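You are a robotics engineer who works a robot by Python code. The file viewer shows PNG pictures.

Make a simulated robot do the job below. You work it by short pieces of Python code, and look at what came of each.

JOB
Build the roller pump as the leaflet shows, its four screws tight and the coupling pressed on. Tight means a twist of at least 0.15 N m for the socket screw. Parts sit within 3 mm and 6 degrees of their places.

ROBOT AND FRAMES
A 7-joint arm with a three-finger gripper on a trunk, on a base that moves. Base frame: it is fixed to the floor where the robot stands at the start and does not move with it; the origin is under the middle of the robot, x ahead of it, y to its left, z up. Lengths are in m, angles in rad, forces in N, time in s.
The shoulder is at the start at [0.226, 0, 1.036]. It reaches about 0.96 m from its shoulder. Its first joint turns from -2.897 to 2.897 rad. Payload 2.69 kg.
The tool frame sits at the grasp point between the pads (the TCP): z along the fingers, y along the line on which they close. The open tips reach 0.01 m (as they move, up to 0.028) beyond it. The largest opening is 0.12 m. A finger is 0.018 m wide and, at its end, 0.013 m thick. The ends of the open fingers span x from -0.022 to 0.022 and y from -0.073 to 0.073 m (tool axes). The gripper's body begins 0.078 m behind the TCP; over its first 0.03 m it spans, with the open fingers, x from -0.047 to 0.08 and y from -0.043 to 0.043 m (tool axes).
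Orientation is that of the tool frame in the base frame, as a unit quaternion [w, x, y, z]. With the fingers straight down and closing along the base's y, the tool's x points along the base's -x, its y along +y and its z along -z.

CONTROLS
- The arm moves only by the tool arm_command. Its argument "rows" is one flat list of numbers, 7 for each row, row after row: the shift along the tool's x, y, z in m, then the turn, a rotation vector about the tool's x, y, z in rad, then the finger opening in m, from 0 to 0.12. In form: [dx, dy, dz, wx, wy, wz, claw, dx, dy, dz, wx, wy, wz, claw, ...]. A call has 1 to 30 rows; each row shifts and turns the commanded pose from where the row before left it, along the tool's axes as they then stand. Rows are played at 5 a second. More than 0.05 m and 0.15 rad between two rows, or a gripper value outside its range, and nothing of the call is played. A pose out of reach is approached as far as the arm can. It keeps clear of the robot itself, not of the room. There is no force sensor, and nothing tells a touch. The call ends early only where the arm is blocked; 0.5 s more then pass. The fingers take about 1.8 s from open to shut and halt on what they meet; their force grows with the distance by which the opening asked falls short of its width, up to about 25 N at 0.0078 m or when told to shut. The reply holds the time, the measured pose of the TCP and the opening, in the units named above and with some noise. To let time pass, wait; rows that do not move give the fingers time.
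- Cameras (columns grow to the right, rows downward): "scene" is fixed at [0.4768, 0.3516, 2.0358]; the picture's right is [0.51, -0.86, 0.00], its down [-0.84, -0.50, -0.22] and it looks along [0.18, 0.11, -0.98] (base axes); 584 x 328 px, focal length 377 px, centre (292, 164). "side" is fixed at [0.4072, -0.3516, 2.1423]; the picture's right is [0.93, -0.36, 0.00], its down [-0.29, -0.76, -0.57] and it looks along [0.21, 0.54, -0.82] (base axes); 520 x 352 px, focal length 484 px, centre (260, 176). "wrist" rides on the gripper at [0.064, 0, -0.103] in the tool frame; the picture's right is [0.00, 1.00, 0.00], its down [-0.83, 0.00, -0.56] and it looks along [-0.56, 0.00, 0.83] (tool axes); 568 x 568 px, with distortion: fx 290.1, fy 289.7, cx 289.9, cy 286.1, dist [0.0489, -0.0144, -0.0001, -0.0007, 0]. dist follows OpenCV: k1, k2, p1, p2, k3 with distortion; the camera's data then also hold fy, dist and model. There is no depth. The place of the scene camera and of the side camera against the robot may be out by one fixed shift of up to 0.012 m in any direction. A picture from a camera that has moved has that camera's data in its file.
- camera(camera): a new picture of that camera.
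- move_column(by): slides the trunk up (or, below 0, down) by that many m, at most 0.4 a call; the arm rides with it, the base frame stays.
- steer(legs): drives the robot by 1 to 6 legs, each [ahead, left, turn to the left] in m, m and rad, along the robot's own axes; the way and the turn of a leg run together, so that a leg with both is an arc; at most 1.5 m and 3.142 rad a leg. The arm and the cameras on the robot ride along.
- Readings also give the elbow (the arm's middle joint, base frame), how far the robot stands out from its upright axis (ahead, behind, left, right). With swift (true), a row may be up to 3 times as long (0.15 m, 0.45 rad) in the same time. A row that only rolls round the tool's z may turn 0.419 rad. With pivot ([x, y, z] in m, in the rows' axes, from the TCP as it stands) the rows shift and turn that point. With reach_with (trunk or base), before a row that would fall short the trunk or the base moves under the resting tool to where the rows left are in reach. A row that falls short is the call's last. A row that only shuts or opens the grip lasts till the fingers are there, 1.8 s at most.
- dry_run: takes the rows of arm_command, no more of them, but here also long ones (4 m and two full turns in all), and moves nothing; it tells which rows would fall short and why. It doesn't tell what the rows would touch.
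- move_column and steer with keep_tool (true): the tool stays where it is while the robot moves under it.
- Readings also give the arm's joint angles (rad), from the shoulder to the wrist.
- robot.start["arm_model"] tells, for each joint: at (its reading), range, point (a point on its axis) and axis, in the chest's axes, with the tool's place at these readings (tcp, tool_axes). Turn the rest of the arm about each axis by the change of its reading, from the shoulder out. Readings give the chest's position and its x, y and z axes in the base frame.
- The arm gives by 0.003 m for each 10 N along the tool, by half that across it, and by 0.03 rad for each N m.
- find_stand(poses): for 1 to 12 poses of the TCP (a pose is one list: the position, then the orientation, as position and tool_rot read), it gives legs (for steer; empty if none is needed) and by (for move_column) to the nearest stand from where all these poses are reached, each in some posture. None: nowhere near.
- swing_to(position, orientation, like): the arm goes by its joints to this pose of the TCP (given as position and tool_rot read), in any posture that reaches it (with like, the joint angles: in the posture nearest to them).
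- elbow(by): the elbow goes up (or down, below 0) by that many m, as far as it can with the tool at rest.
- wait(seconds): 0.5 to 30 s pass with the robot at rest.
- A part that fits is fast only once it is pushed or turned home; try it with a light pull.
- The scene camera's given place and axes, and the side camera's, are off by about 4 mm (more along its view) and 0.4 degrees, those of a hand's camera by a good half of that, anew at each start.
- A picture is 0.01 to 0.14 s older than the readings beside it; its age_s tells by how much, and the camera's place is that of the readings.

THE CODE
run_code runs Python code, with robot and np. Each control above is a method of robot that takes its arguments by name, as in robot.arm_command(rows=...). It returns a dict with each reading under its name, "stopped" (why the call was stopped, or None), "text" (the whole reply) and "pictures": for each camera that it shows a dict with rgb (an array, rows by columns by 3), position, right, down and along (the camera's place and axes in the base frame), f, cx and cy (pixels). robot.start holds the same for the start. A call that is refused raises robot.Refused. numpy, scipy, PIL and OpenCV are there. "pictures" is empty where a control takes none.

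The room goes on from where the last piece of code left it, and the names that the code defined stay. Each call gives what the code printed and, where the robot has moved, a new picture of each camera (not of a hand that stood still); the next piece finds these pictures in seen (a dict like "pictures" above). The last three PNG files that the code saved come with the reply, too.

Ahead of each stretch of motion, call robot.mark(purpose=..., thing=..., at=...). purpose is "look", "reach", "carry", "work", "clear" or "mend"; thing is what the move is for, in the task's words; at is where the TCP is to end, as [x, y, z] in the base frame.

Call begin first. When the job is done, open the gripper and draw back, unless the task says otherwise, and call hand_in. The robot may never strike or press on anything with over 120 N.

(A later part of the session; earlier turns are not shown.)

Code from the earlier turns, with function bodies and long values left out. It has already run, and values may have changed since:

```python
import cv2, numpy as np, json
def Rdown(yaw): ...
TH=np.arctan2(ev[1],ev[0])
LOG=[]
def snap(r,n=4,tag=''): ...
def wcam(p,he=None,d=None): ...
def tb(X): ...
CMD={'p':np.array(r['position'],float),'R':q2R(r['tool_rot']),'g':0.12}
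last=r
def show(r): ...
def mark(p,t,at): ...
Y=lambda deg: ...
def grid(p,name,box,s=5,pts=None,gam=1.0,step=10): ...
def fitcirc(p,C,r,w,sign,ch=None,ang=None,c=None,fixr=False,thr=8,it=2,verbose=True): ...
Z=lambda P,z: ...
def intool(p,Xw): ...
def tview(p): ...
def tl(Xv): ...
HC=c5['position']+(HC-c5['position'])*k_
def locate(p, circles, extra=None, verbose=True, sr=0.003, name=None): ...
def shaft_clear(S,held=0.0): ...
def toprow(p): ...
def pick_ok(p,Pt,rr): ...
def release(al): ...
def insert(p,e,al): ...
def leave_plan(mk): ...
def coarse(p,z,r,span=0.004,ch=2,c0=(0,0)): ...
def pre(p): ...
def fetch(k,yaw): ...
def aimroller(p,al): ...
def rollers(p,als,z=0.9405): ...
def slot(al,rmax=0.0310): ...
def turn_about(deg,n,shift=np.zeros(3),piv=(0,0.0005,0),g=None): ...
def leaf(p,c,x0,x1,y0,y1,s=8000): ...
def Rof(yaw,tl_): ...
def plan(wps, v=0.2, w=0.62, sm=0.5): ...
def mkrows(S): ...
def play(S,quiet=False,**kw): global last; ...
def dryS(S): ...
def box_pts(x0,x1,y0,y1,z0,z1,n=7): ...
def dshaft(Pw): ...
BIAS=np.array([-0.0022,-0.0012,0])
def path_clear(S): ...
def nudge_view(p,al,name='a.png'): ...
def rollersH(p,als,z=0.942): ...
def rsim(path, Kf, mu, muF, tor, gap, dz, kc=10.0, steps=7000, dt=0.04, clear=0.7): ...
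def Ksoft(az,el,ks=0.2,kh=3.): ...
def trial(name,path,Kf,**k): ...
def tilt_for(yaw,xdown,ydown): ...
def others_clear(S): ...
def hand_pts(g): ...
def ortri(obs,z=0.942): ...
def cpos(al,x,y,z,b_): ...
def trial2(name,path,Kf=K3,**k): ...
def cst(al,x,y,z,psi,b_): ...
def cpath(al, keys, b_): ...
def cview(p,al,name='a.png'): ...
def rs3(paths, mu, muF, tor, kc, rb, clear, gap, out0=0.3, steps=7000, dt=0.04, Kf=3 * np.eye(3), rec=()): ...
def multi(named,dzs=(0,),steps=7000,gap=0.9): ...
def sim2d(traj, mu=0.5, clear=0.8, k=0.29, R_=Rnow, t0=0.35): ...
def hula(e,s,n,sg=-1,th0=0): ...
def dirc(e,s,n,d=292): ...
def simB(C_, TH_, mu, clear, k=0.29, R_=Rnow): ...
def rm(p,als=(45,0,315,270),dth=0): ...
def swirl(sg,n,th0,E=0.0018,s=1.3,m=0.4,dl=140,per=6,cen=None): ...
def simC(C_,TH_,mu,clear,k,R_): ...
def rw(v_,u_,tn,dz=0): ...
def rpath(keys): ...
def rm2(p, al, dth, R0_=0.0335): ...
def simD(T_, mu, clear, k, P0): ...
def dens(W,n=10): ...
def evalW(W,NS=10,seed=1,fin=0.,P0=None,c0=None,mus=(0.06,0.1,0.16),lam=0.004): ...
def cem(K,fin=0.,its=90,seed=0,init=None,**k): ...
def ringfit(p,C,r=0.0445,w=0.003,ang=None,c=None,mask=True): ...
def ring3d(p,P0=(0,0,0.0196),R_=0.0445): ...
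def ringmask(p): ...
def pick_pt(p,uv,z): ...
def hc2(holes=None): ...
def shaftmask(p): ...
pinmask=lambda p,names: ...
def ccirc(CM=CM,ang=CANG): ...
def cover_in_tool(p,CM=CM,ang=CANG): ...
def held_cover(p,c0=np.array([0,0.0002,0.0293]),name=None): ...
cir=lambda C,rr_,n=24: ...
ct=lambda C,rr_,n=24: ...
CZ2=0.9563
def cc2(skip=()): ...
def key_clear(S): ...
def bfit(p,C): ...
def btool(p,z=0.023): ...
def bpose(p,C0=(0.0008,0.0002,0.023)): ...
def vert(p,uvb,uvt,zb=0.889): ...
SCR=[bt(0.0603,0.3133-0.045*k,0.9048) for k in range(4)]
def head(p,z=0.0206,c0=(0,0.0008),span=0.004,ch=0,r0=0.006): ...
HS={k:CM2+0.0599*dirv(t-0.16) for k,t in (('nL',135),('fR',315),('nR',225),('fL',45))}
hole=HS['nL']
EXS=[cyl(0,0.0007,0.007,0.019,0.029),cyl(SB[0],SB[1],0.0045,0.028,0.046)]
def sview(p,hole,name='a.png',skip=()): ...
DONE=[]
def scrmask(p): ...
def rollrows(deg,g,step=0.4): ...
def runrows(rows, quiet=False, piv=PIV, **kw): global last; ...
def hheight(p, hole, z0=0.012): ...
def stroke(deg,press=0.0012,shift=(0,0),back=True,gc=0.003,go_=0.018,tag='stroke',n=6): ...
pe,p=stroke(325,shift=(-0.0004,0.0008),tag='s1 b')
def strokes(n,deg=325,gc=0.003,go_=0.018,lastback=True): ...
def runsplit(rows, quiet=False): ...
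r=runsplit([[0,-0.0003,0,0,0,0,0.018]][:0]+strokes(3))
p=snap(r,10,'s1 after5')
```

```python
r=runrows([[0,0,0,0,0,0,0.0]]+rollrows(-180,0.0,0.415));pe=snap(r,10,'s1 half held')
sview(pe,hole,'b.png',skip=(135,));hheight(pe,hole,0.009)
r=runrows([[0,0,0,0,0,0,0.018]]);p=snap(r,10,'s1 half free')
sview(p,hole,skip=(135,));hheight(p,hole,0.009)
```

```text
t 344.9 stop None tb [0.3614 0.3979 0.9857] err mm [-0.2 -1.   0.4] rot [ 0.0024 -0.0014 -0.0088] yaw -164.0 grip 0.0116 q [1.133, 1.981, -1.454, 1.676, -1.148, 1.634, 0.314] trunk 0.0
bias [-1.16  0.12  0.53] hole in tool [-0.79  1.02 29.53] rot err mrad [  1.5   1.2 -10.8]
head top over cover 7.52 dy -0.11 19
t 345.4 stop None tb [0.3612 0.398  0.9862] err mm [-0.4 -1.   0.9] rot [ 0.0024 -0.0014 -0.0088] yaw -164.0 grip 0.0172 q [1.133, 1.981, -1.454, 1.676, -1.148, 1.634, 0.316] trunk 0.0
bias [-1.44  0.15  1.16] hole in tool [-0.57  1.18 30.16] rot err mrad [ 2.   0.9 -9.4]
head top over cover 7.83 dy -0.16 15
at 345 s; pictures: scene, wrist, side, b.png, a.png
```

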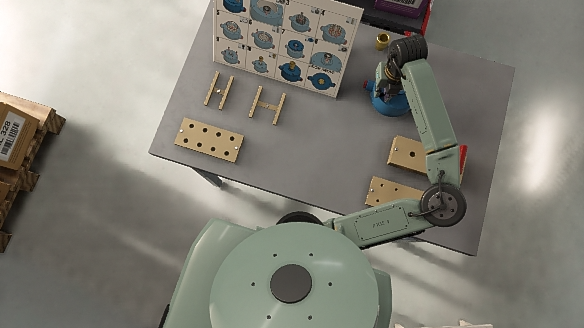

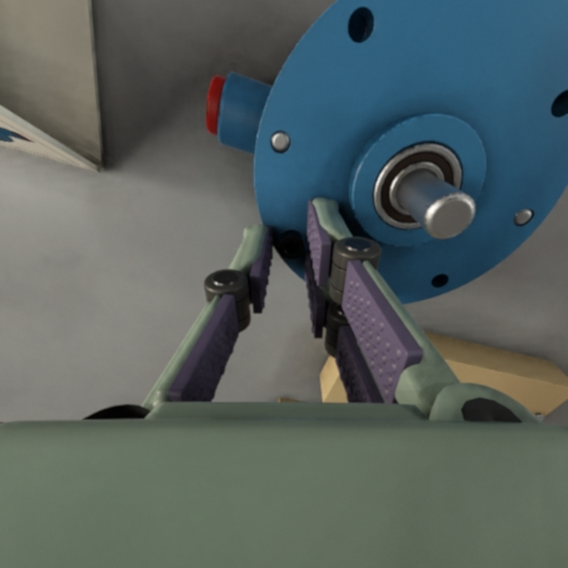

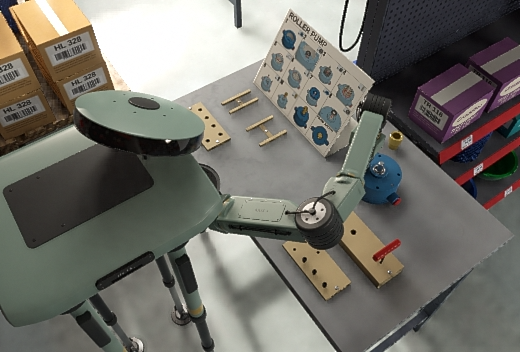

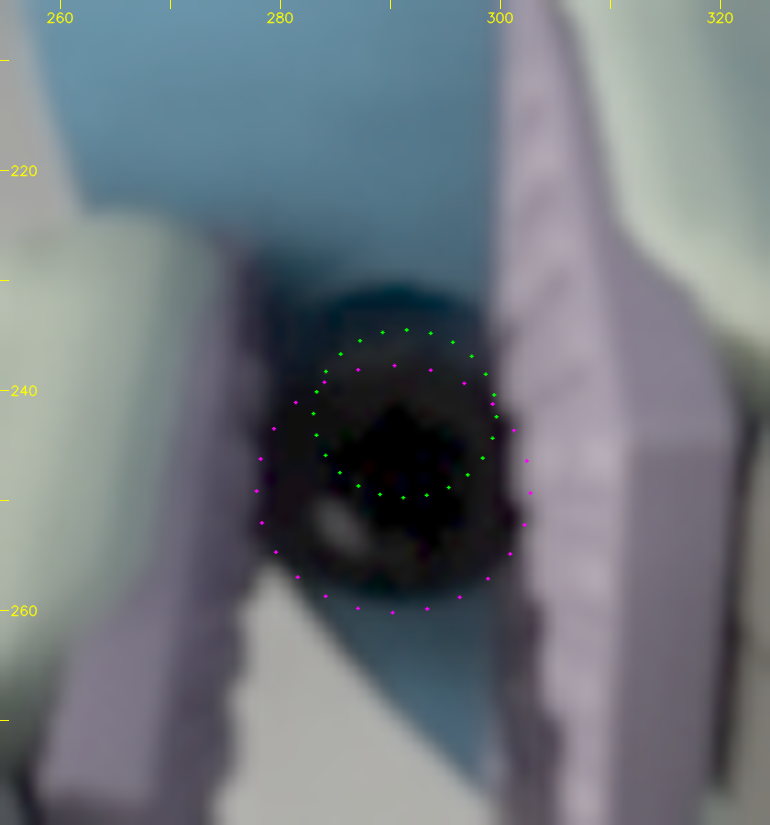

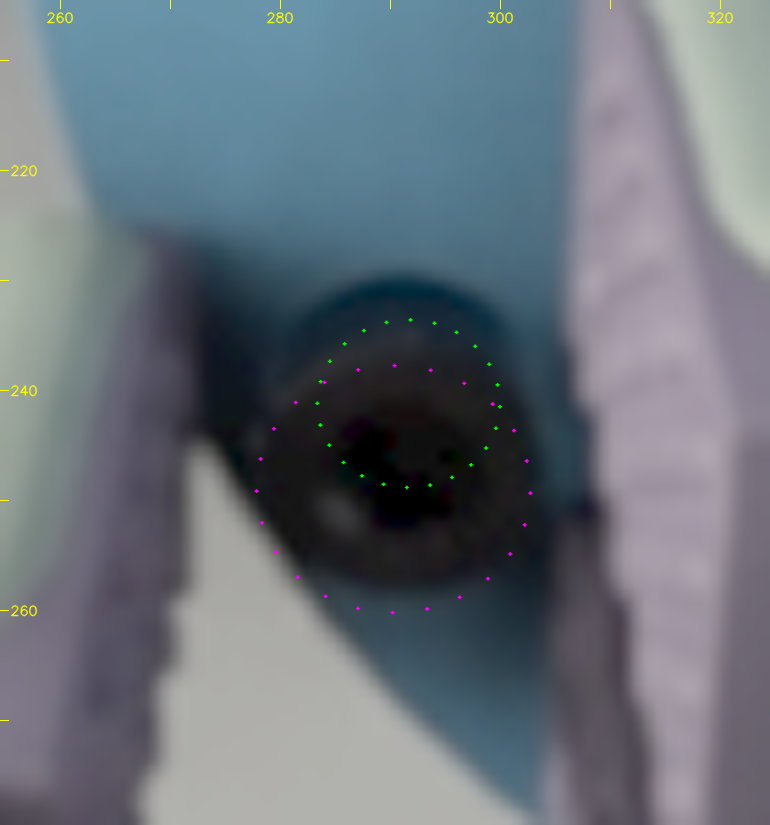

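```python
import inspect
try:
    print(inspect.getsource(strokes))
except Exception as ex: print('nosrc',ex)
import dis
print(type(LOG), len(LOG))
for l in LOG[-12:]: print(str(l)[:300])
for cam in ['scene','side','wrist']:
    pp=robot.camera(camera=cam)['pictures'][cam]
    from PIL import Image
    im=Image.fromarray(pp['rgb']); im=im.resize((im.width*2,im.height*2),Image.LANCZOS); im.save(f'{cam}.png')
```

```text
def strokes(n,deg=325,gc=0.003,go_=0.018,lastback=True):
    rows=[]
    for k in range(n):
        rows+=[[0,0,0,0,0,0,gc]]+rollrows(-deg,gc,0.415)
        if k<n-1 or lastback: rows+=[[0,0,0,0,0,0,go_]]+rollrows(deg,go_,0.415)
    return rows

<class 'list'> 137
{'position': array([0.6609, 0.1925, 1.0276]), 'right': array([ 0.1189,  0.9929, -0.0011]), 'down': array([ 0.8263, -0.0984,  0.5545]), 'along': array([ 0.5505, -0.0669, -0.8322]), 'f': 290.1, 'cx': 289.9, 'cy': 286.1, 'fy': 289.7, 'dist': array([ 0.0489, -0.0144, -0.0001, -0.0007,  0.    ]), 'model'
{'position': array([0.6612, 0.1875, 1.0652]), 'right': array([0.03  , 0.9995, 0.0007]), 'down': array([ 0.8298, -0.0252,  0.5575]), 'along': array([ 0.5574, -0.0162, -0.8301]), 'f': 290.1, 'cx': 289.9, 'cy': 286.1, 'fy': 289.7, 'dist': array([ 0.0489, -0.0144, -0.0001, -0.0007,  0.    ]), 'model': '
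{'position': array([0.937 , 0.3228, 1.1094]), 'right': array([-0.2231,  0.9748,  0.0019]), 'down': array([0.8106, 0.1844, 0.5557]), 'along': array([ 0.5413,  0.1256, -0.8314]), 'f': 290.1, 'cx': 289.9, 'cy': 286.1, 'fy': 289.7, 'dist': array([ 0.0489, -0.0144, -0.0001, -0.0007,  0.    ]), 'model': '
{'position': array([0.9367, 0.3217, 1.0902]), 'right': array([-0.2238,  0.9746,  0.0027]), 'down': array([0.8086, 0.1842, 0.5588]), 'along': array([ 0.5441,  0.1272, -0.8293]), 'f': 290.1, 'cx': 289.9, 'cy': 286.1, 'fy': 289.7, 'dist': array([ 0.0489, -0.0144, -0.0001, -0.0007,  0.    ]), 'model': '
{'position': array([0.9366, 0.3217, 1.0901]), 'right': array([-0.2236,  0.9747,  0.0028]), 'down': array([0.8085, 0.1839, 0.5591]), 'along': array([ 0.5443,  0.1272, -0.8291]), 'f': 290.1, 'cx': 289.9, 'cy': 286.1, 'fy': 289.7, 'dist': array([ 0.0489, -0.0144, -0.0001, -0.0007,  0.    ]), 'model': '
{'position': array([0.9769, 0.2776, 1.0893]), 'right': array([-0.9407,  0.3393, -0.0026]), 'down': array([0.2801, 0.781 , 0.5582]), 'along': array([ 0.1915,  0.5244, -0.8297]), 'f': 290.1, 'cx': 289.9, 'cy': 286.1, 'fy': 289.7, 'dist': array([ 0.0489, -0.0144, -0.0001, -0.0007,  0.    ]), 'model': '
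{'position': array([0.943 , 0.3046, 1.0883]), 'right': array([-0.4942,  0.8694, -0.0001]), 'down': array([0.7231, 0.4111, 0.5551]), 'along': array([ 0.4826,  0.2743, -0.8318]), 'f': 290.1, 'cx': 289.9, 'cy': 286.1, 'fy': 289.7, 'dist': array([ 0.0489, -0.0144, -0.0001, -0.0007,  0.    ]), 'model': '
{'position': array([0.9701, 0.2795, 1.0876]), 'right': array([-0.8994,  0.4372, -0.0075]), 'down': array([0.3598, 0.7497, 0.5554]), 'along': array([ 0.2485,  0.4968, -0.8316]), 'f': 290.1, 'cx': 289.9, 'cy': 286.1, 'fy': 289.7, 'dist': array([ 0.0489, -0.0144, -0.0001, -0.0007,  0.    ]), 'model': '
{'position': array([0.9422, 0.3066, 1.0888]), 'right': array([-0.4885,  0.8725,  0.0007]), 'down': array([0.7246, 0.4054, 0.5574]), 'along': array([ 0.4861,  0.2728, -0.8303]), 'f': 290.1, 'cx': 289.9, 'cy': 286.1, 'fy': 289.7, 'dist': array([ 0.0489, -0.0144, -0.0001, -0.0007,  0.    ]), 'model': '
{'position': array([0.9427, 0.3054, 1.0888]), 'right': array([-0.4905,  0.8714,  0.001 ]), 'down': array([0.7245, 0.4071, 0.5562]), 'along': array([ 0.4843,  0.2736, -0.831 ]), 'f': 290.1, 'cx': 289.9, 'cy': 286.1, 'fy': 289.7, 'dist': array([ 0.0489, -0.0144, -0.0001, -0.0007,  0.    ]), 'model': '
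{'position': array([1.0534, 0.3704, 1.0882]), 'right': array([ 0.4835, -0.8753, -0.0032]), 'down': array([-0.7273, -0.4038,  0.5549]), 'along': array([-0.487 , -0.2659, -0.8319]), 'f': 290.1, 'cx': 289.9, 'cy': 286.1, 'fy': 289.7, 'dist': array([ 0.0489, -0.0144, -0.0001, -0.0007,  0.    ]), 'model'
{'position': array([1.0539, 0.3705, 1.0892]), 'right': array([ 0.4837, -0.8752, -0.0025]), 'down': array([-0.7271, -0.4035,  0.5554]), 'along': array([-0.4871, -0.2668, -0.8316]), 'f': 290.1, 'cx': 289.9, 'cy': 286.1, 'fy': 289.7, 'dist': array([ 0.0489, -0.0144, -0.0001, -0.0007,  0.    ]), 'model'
at 345 s; pictures: scene.png, side.png, wrist.png
```

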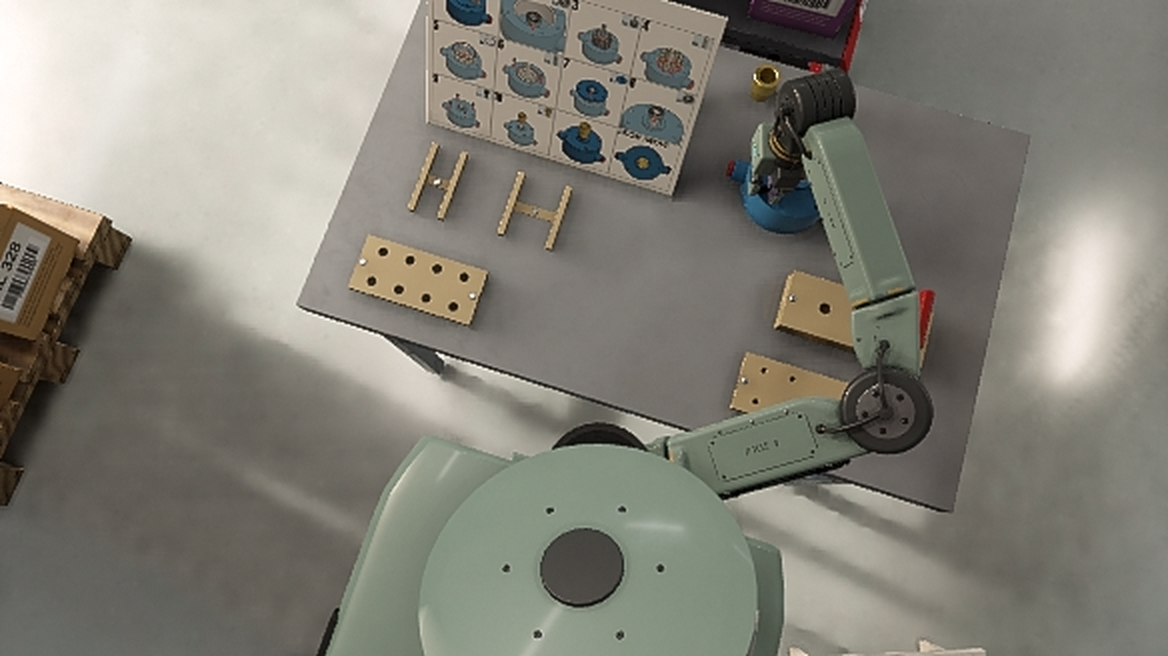

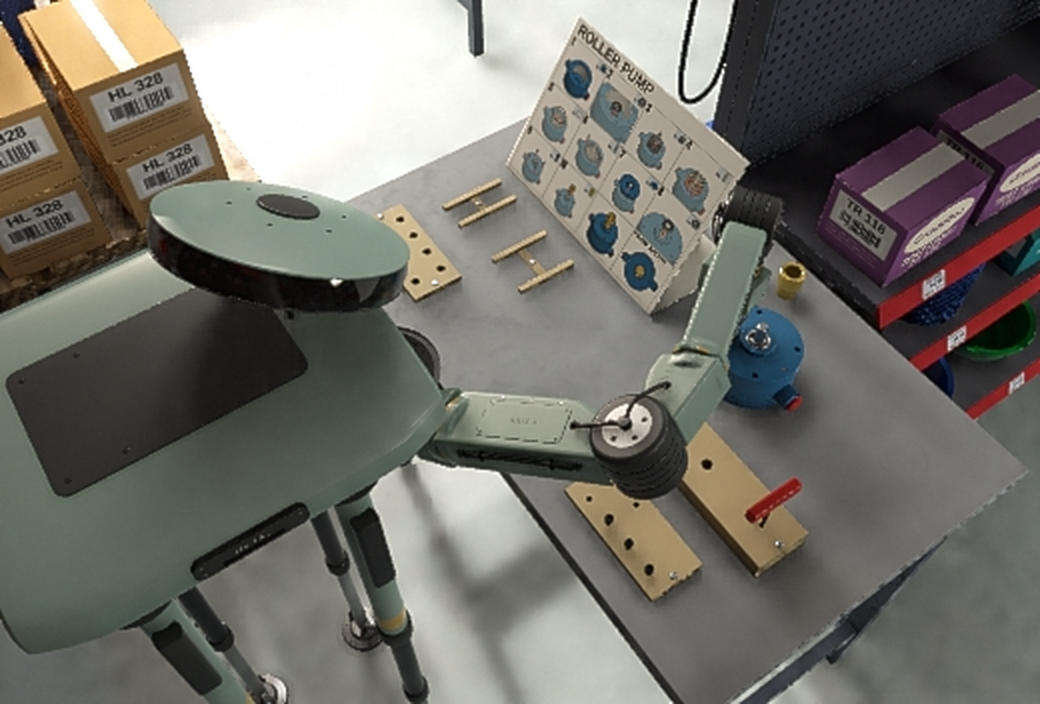

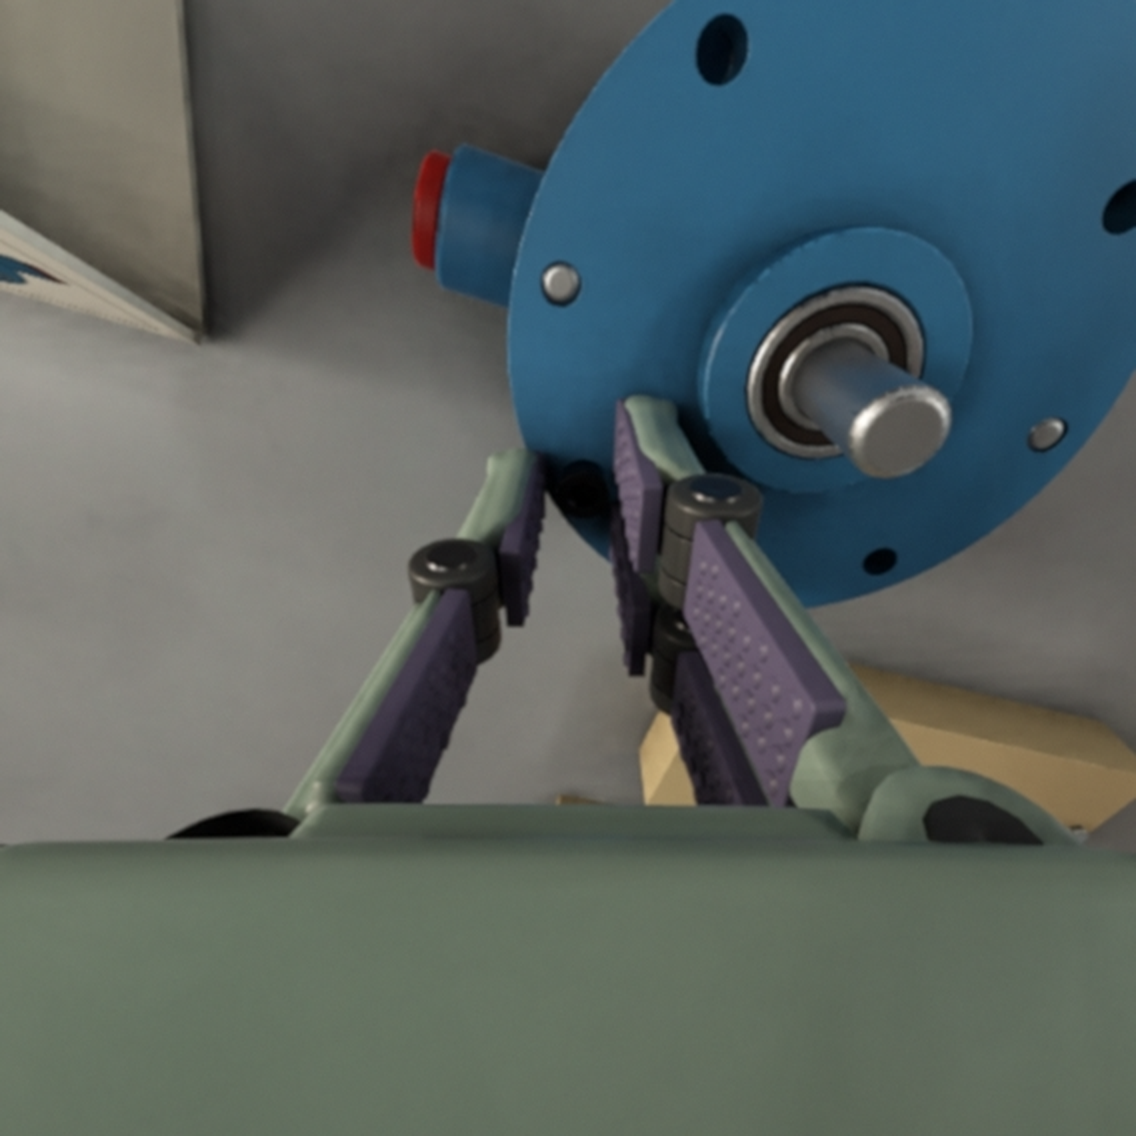

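```python
for i in (124,125,126,127,128,129): 
    p=LOG[i];print(p['tag'],p['tcp'],tb(p['tcp']),p['q'],p['grip'],np.round(p.get('d',np.zeros(6))*1e3,1))
DONE.append('nL')
p=LOG[124];Image.fromarray(cv2.resize(p['rgb'],None,fx=2,fy=2,interpolation=cv2.INTER_CUBIC)).save('a.png')
p=LOG[126];Image.fromarray(cv2.resize(p['rgb'],None,fx=2,fy=2,interpolation=cv2.INTER_CUBIC)).save('b.png')
```

```text
s1 pre [0.7238 0.1893 0.9254] [0.06   0.3144 0.9254] [ 2.08   1.717 -1.159  2.487 -1.152  1.698 -2.32 ] 0.0208 [0. 0. 0. 0. 0. 0.]
s1 held [0.7262 0.1852 0.9242] [0.0614 0.3099 0.9242] [ 2.084  1.714 -1.162  2.478 -1.157  1.702 -2.334] 0.0117 [0. 0. 0. 0. 0. 0.]
s1 up [0.725  0.1852 0.9645] [0.0602 0.3101 0.9645] [ 2.084  1.763 -1.065  2.429 -1.059  1.738 -2.433] 0.0117 [0. 0. 0. 0. 0. 0.]
s1 over [1.0005 0.3372 1.0055] [0.363  0.3957 1.0055] [ 1.112  1.925 -1.365  1.635 -1.196  1.738 -2.534] 0.0117 [-1.6  1.1  0.6  1.  -3.7 -0.9]
s1 in [0.9987 0.3384 0.9873] [0.3616 0.3973 0.9873] [ 1.122  1.901 -1.382  1.67  -1.216  1.712 -2.52 ] 0.0117 [-1.3  0.2  1.2  1.  -2.7 -1.8]
s1 in2 [0.9987 0.3384 0.9873] [0.3616 0.3973 0.9873] [ 1.121  1.901 -1.382  1.67  -1.218  1.712 -2.52 ] 0.0117 [-1.3  0.2  1.1  1.5 -3.4 -2. ]
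at 345 s; pictures: a.png, b.png
```

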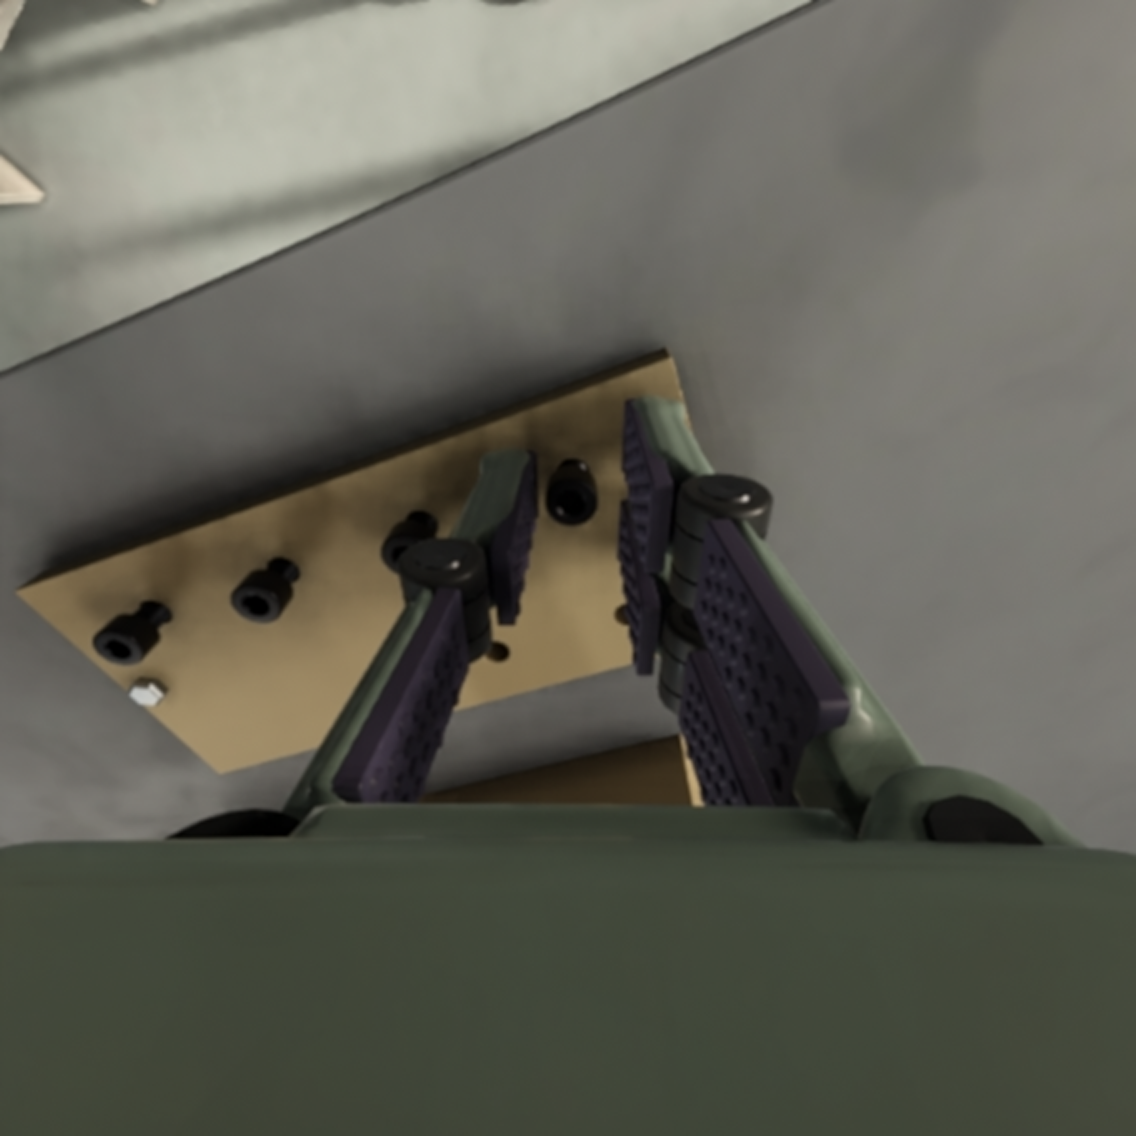

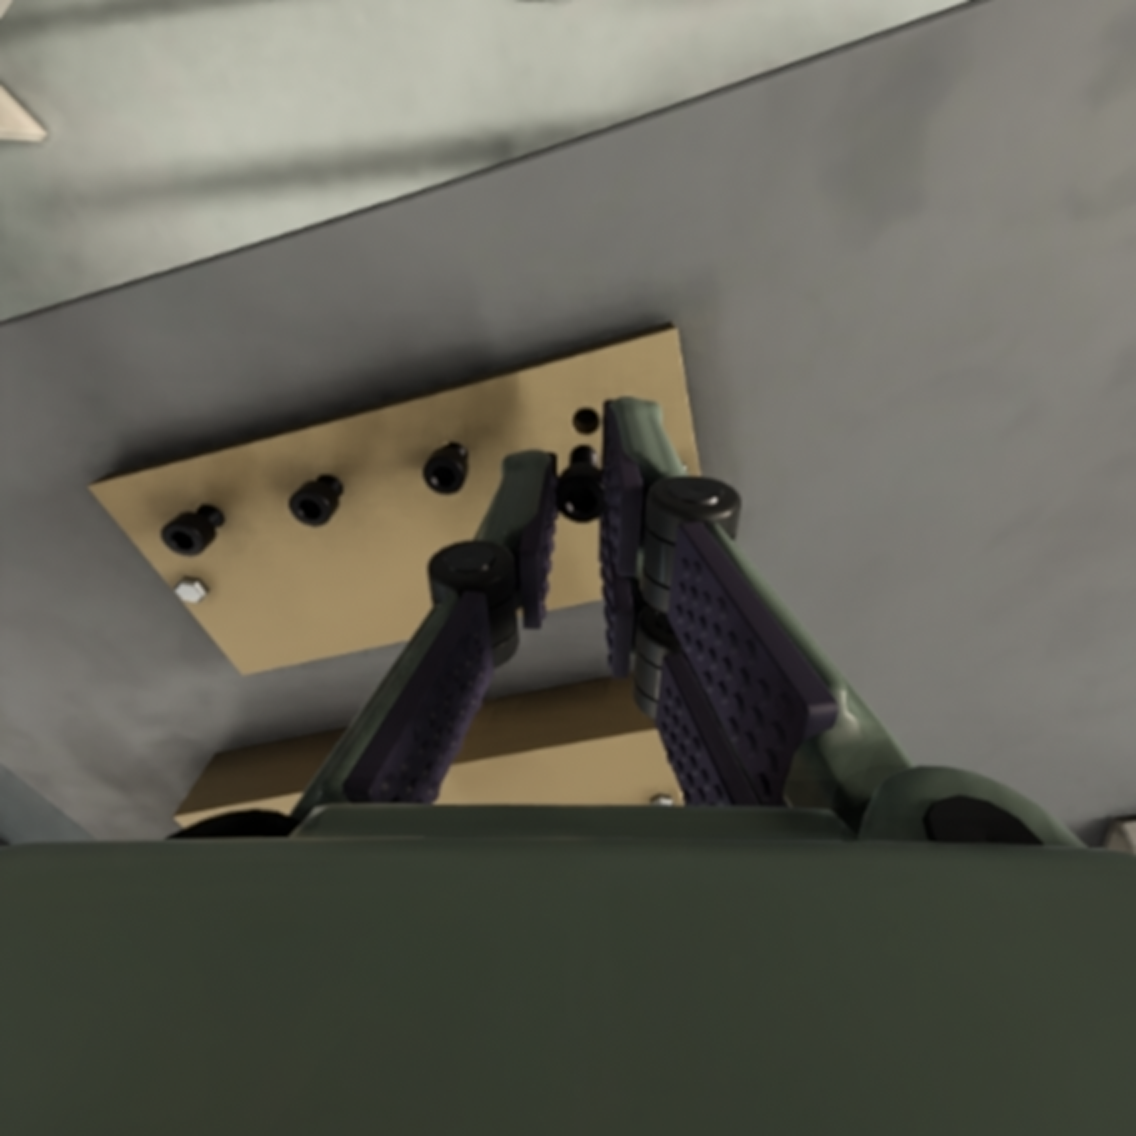

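```python
p=LOG[124];hd_=head(p);w1=p['tcp']+p['R']@hd_;print('screw1 reading frame - SCR0',np.round((w1-SCR[0])*1e3,1))
bS3=Z(w1-SCR[0],0)-Z(Rdown(Y(-20))@np.array([0,0.0005,0]),0);print(bS3)
def fetch_path(k,psi=-20):
    pg=Z(SCR[k],0.9252)+bS3
    return pg,[(CMD['p']+[0,0,0.022],None,0.021,0.1),(Z(pg,1.0)+0.25*Z(CMD['p']-pg,0),CMD['yaw']+0.85*(Y(psi)-CMD['yaw']),None),(Z(pg,0.965),Y(psi),None),(pg,None,None,0.07)]
pg,W=fetch_path(1);S=plan(W,v=0.22,w=0.7);print(len(S),path_clear(S),key_clear(S));dryS(S)
```

```text
head in tool [-1.57 -2.01 20.6 ] 28
screw1 reading frame - SCR0 [ 0.7 -1.2 -0. ]
[ 0.0007 -0.0017  0.    ]
25 0.022720518292340768 0.11591186555313465
25 every row is in reach
at 345 s; pictures: scene, wrist, side
```

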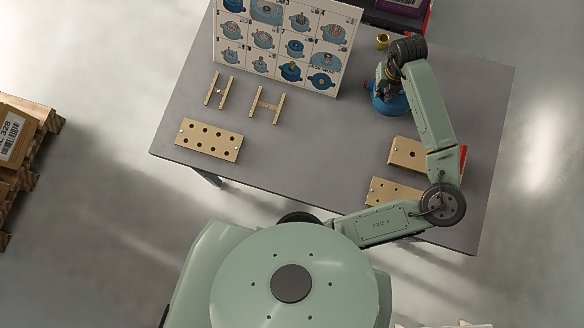

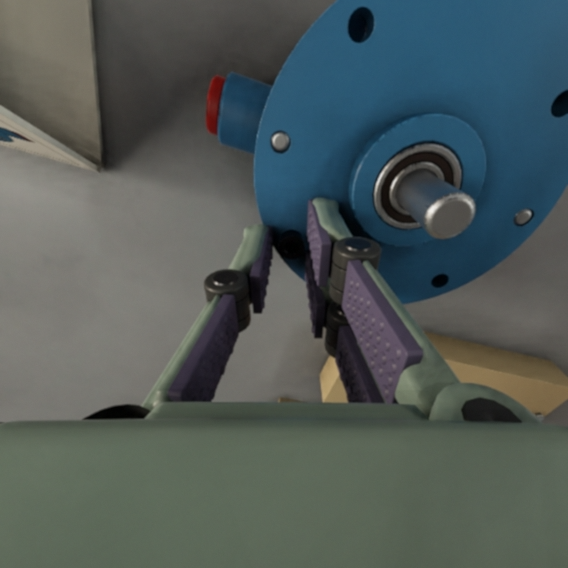

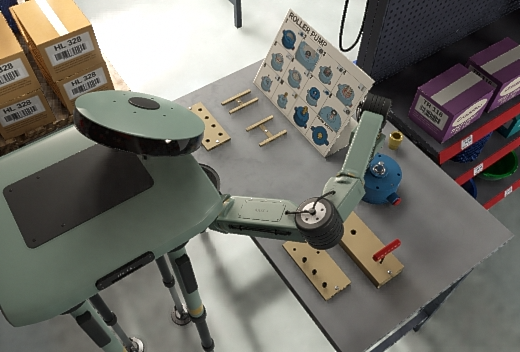

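```python
bS3=np.array([0.0015,-0.0024,0])
pg,W=fetch_path(1);S=plan(W,v=0.22,w=0.7)
mark('reach','screw 2',pg);r=play(S);p=snap(r,6,'s2 pre');hd_=head(p)
grid(p,'a.png',(245,195,335,290),10,[ct([hd_[0],hd_[1],0.0206],0.006)],gam=0.5)
```

```text
t 350.7 stop None tb [0.0601 0.268  0.9232] err mm [-1.6  2.  -2. ] rot [ 0.0039 -0.0022 -0.0057] yaw -20.0 grip 0.0208 q [2.08, 1.566, -1.162, 2.393, -1.265, 1.845, -2.428] trunk 0.0
head in tool [-1.95  0.04 20.6 ] 25
at 351 s; pictures: scene, wrist, side, a.png
```

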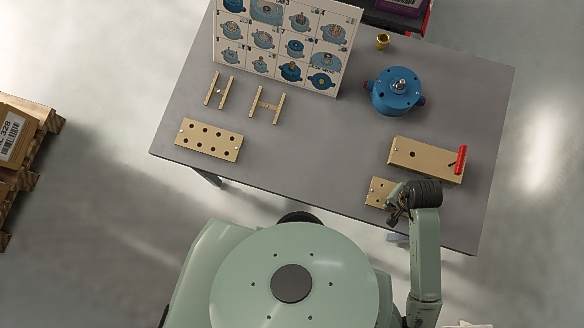

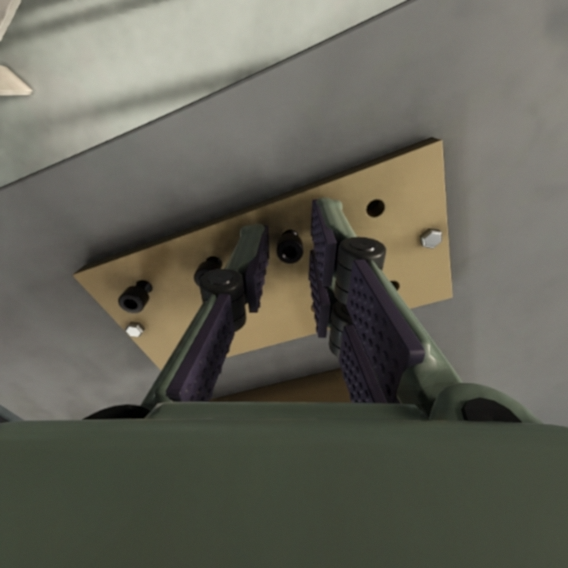

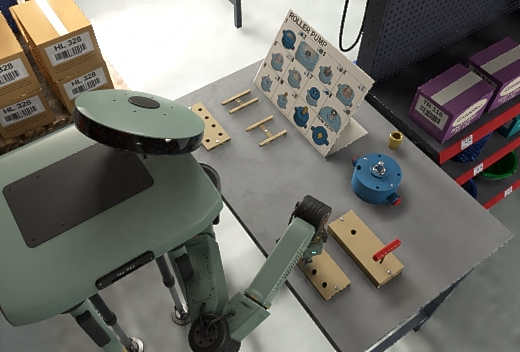

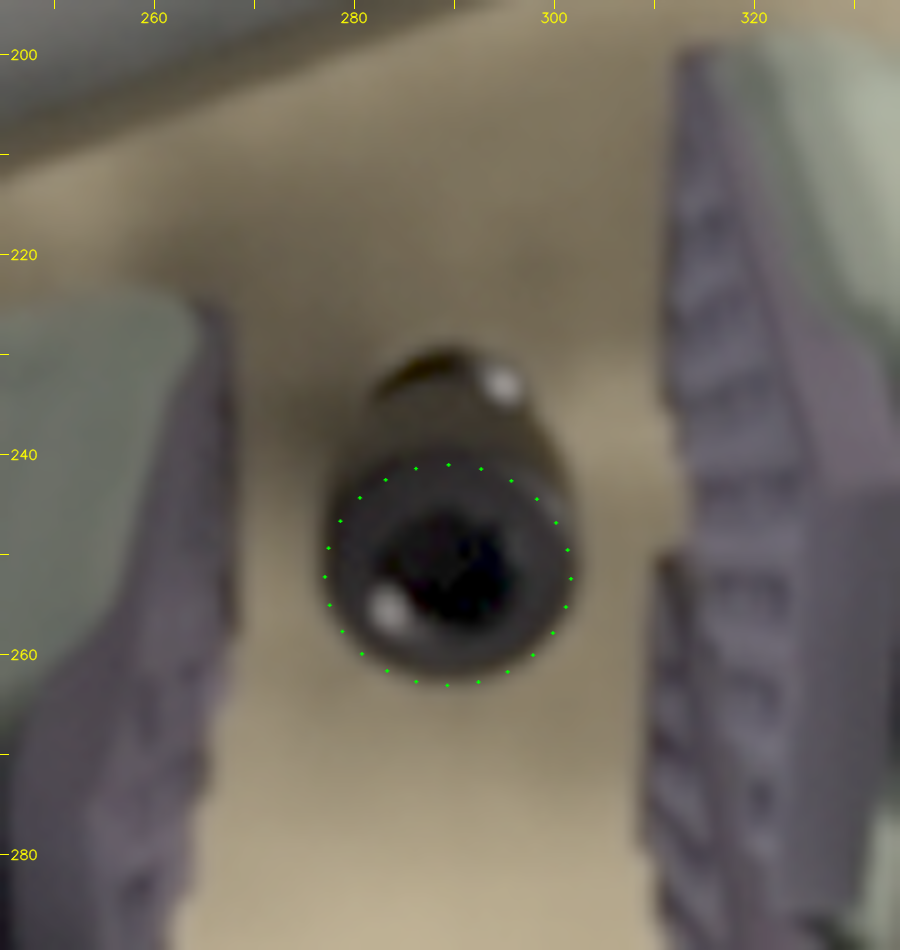

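```python
pg2=CMD['p']+CMD['R']@np.array([-0.0008,-0.0003,-0.0011])
r=play(np.array([np.r_[pg2,CMD['yaw'],0.017],np.r_[pg2,CMD['yaw'],0.002]]));p=snap(r,6,'s2 held');hd_=head(p,z=0.020)
grid(p,'a.png',(245,195,335,290),10,[ct([0,0.0005,0.02],0.006)],gam=0.5)
grid(LOG[125],'b.png',(245,195,335,290),10,[ct([0,0.0005,0.02],0.006)],gam=0.5);head(LOG[125],z=0.020)
```

```text
t 351.4 stop None tb [0.0605 0.2674 0.9253] err mm [-1.9  1.9 -1. ] rot [ 0.0039 -0.0022 -0.0057] yaw -20.0 grip 0.0116 q [2.08, 1.567, -1.161, 2.393, -1.262, 1.845, -2.426] trunk 0.0
head in tool [-0.97  0.61 20.  ] 26
head in tool [-0.33  0.48 20.  ] 26
at 351 s; pictures: scene, wrist, side, a.png, b.png
```

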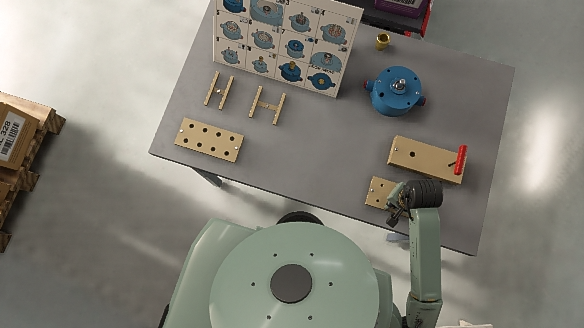

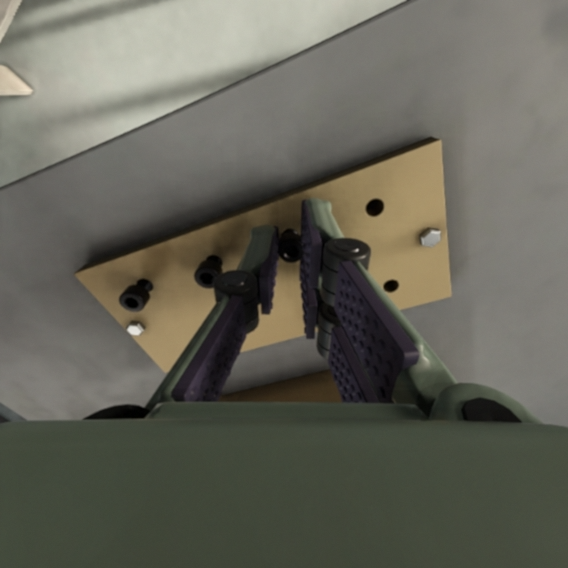

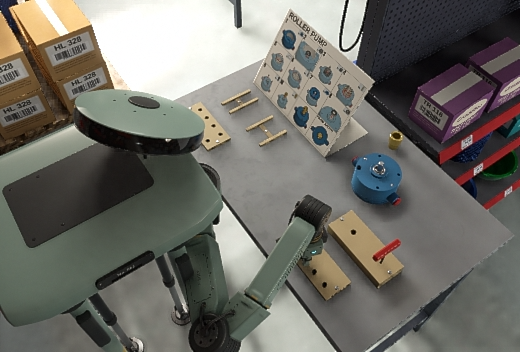

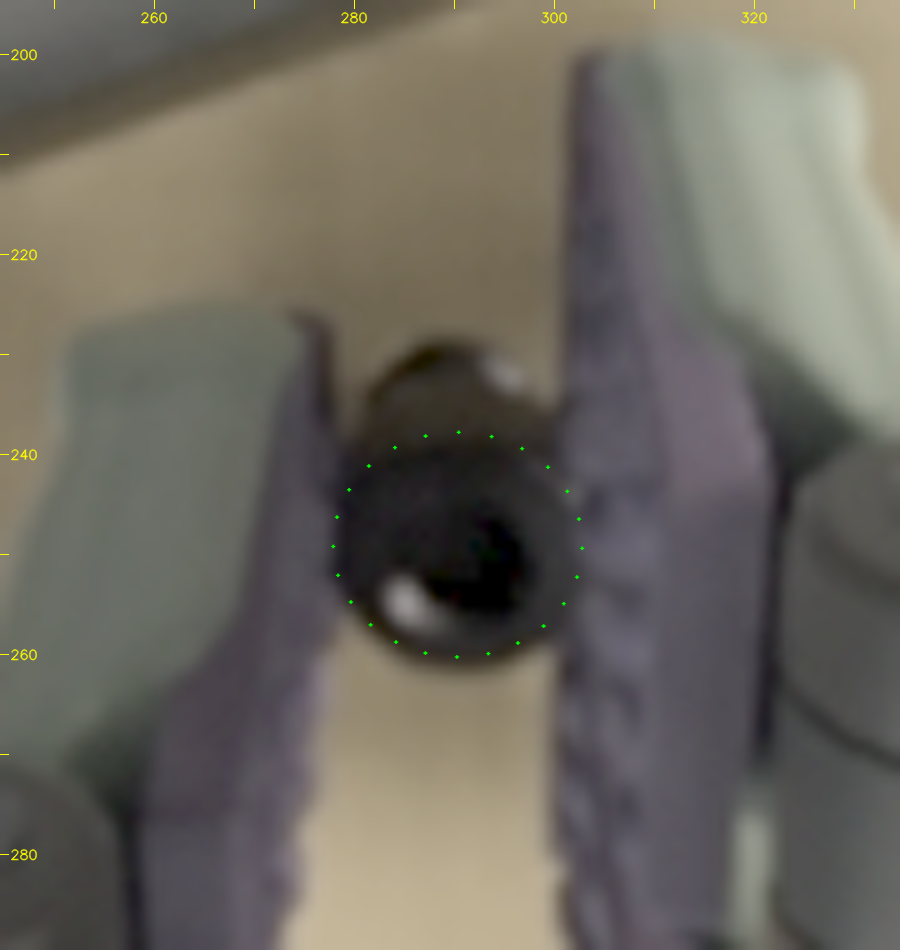

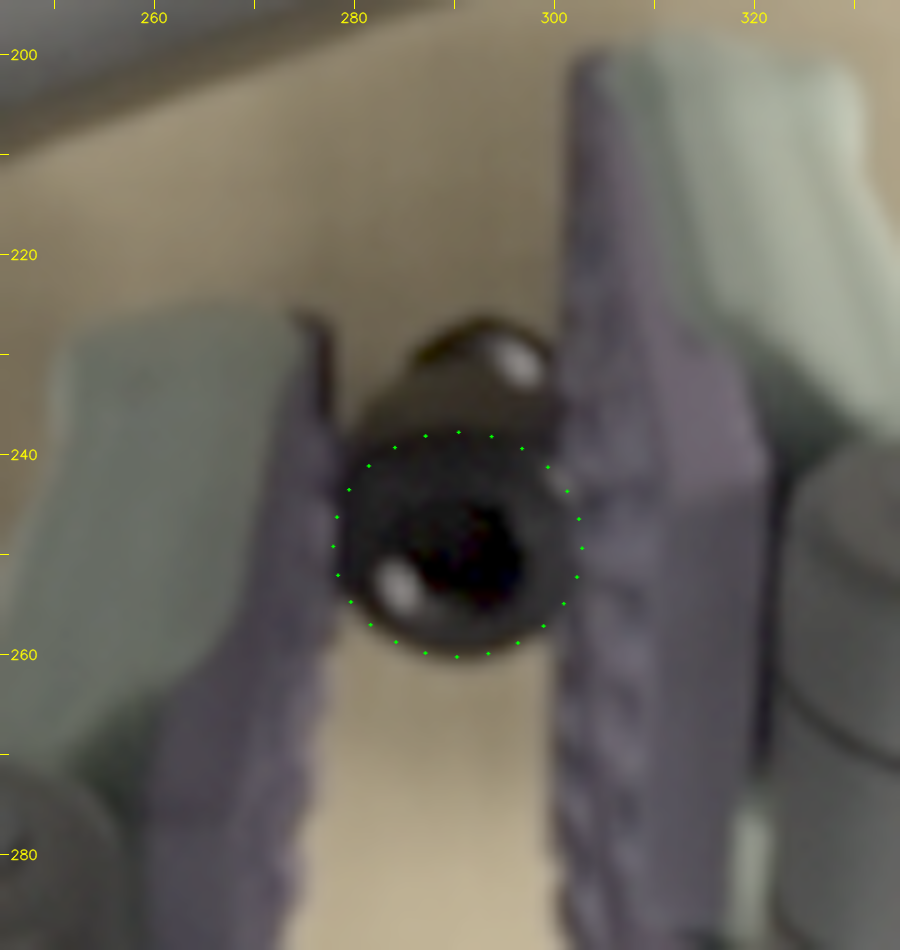

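```python
SB=np.array([0.0,0.0006,0.044])
def carry_path(name,psi,zc=1.022):
    ph=Z(HS[name]-Rdown(Y(psi))@SB-BIAS,CZ2+SB[2]+0.005);p0=CMD['p'].copy();d=Z(ph-p0,0);d/=np.linalg.norm(d)
    return ph,[(p0+[0,0,0.016],None,None,0.06),(p0+[0,0,0.045]+0.01*d,None,None,0.15),(Z(p0+0.10*d,zc),CMD['yaw']+0.3*(Y(psi)-CMD['yaw']),None),(Z(ph-0.02*d,zc),Y(psi),None),(ph,None,None,0.08)]
ph,W=carry_path('fR',6);S=plan(W,v=0.22,w=0.7);print(len(S),path_clear(S),key_clear(S));dryS(S)
print([ (round(float(np.hypot(*(s[:2]-HC[:2]))),3),round(s[2]-0.044,3)) for s in S])
```

```text
15 0.025446647189606472 0.11102988684906859
15 every row is in reach
[(0.352, np.float64(0.885)), (0.351, np.float64(0.894)), (0.344, np.float64(0.912)), (0.323, np.float64(0.934)), (0.29, np.float64(0.956)), (0.251, np.float64(0.971)), (0.21, np.float64(0.978)), (0.168, np.float64(0.978)), (0.126, np.float64(0.978)), (0.087, np.float64(0.978)), (0.056, np.float64(0.978)), (0.048, np.float64(0.975)), (0.055, np.float64(0.969)), (0.06, np.float64(0.963)), (0.062, np.float64(0.961))]
at 351 s; pictures: scene, wrist, side
```

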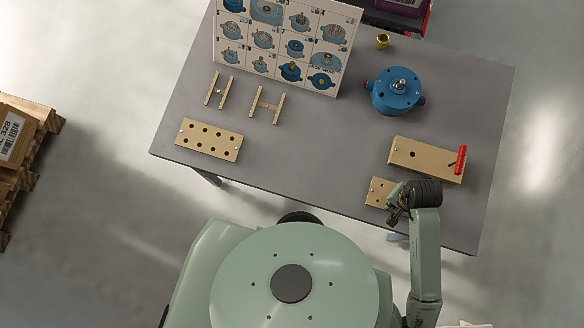

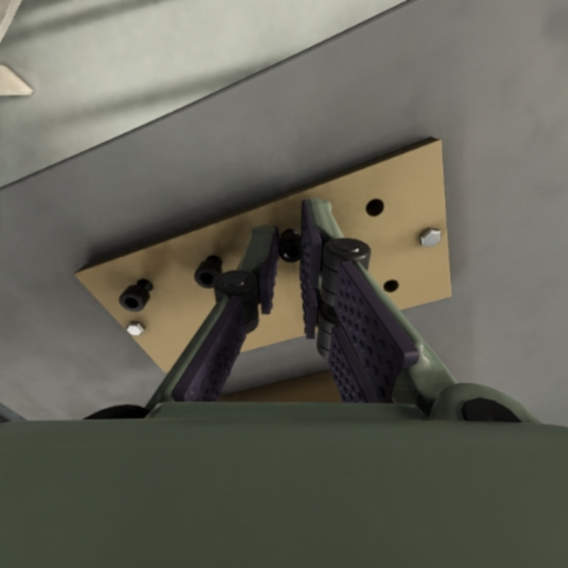

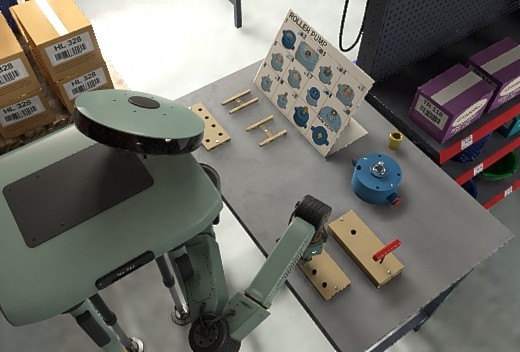

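```python
mark('carry','screw 2',Z(ph,0.9853));r=play(S);p=snap(r,6,'s2 over');print(r["joints allow a turn about the tool's z of"])
it_=sview(p,HS['fR'],'a.png');locate(p,cc2(),shaftmask(p)+EXS+scrmask(p),name='b.png');head(p,z=0.019)
```

```text
t 354.7 stop None tb [0.4467 0.3112 1.0041] err mm [ 0.1 -1.8 -1.2] rot [-0.0036 -0.0026 -0.0081] yaw 6.0 grip 0.0116 q [0.953, 1.885, -1.454, 1.166, -1.323, 1.794, -2.972] trunk 0.0
[6.109, 0.0]
bias [-1.72 -2.48 -0.41] hole in tool [ 0.11  2.08 48.59] rot err mrad [ -1.8  -1.7 -11. ]
locate d mm/mrad [-1.86 -0.73  0.79  1.93  0.78 -2.92] n 157 in 154 mad 0.065 dr [0.05 0.   0.21 0.   0.12]
head in tool [-0.43  0.64 19.  ] 27
at 355 s; pictures: scene, wrist, side, a.png, b.png
```

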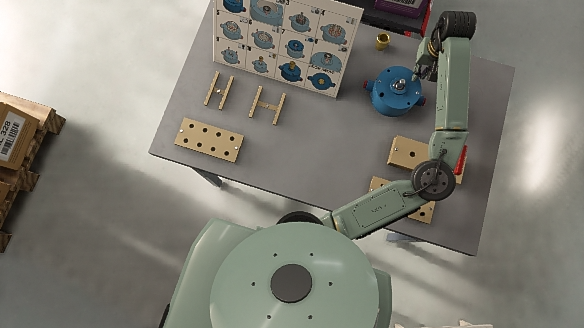

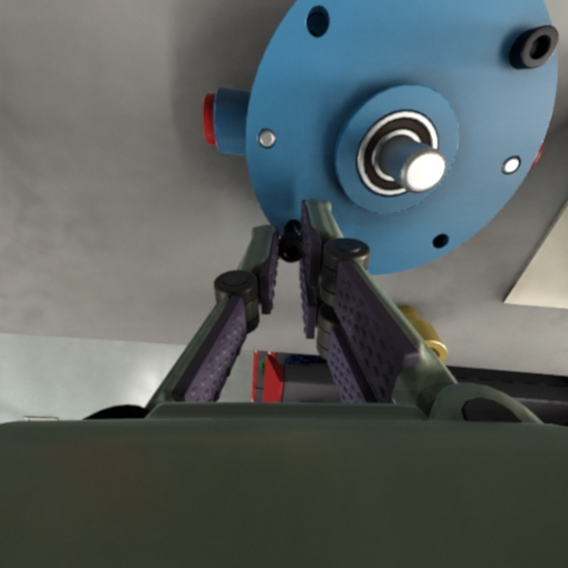

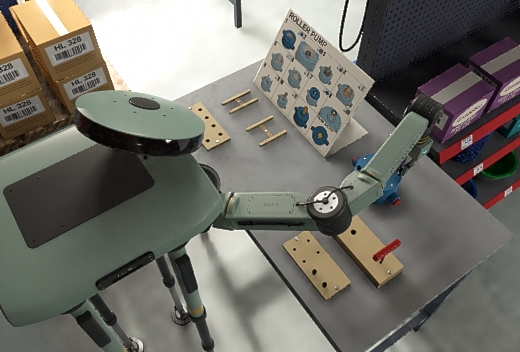

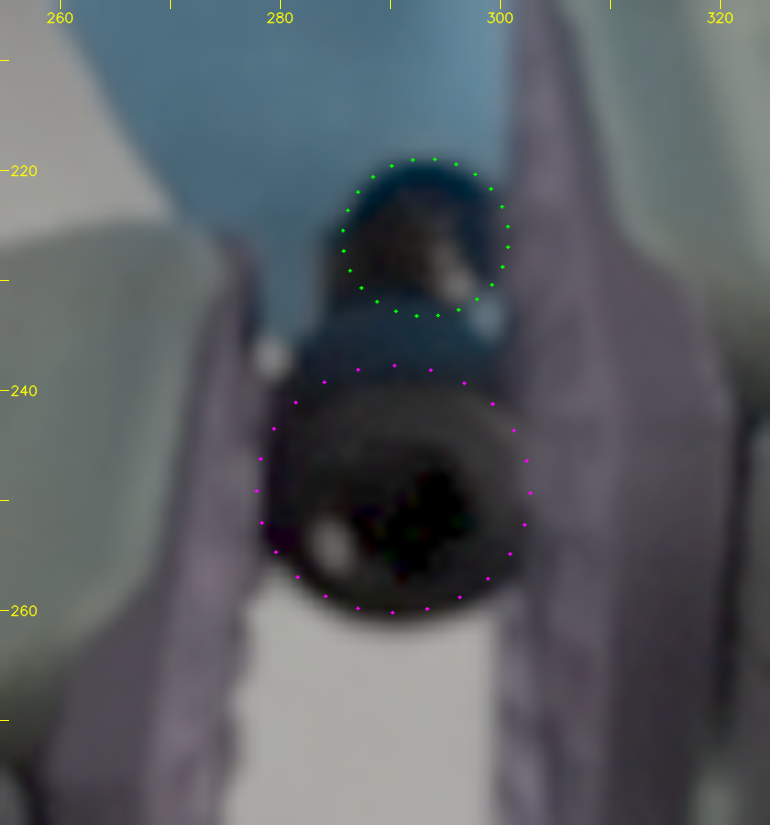

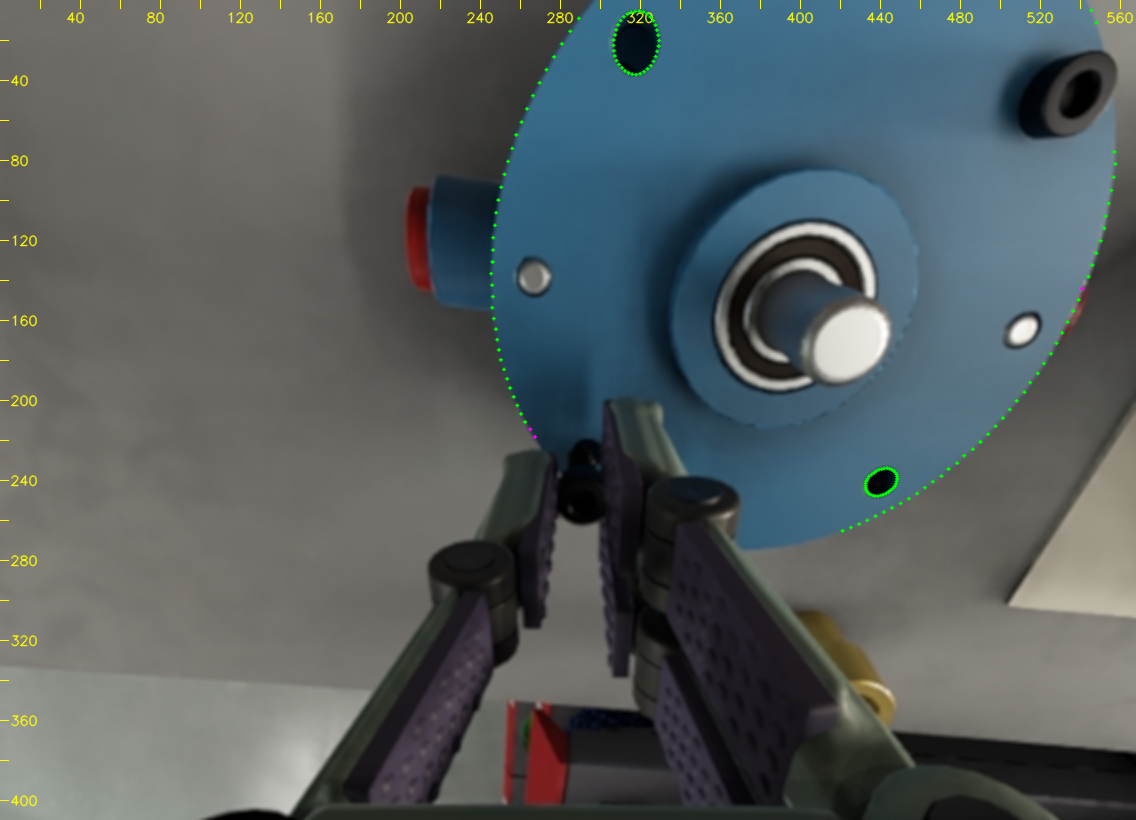

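```python
c=wcam(p)
grid(p,'a.png',(270,210,310,268),16,[ct([-0.0002,0.0004,0.044],0.00355),cir(HS['fR'],0.00425),ct([-0.0004,0.0006,0.019],0.006)],gam=0.5)
print(intool(p,HS['fR']))
```

```text
[0.0001 0.0021 0.0486]
at 355 s; pictures: a.png
```

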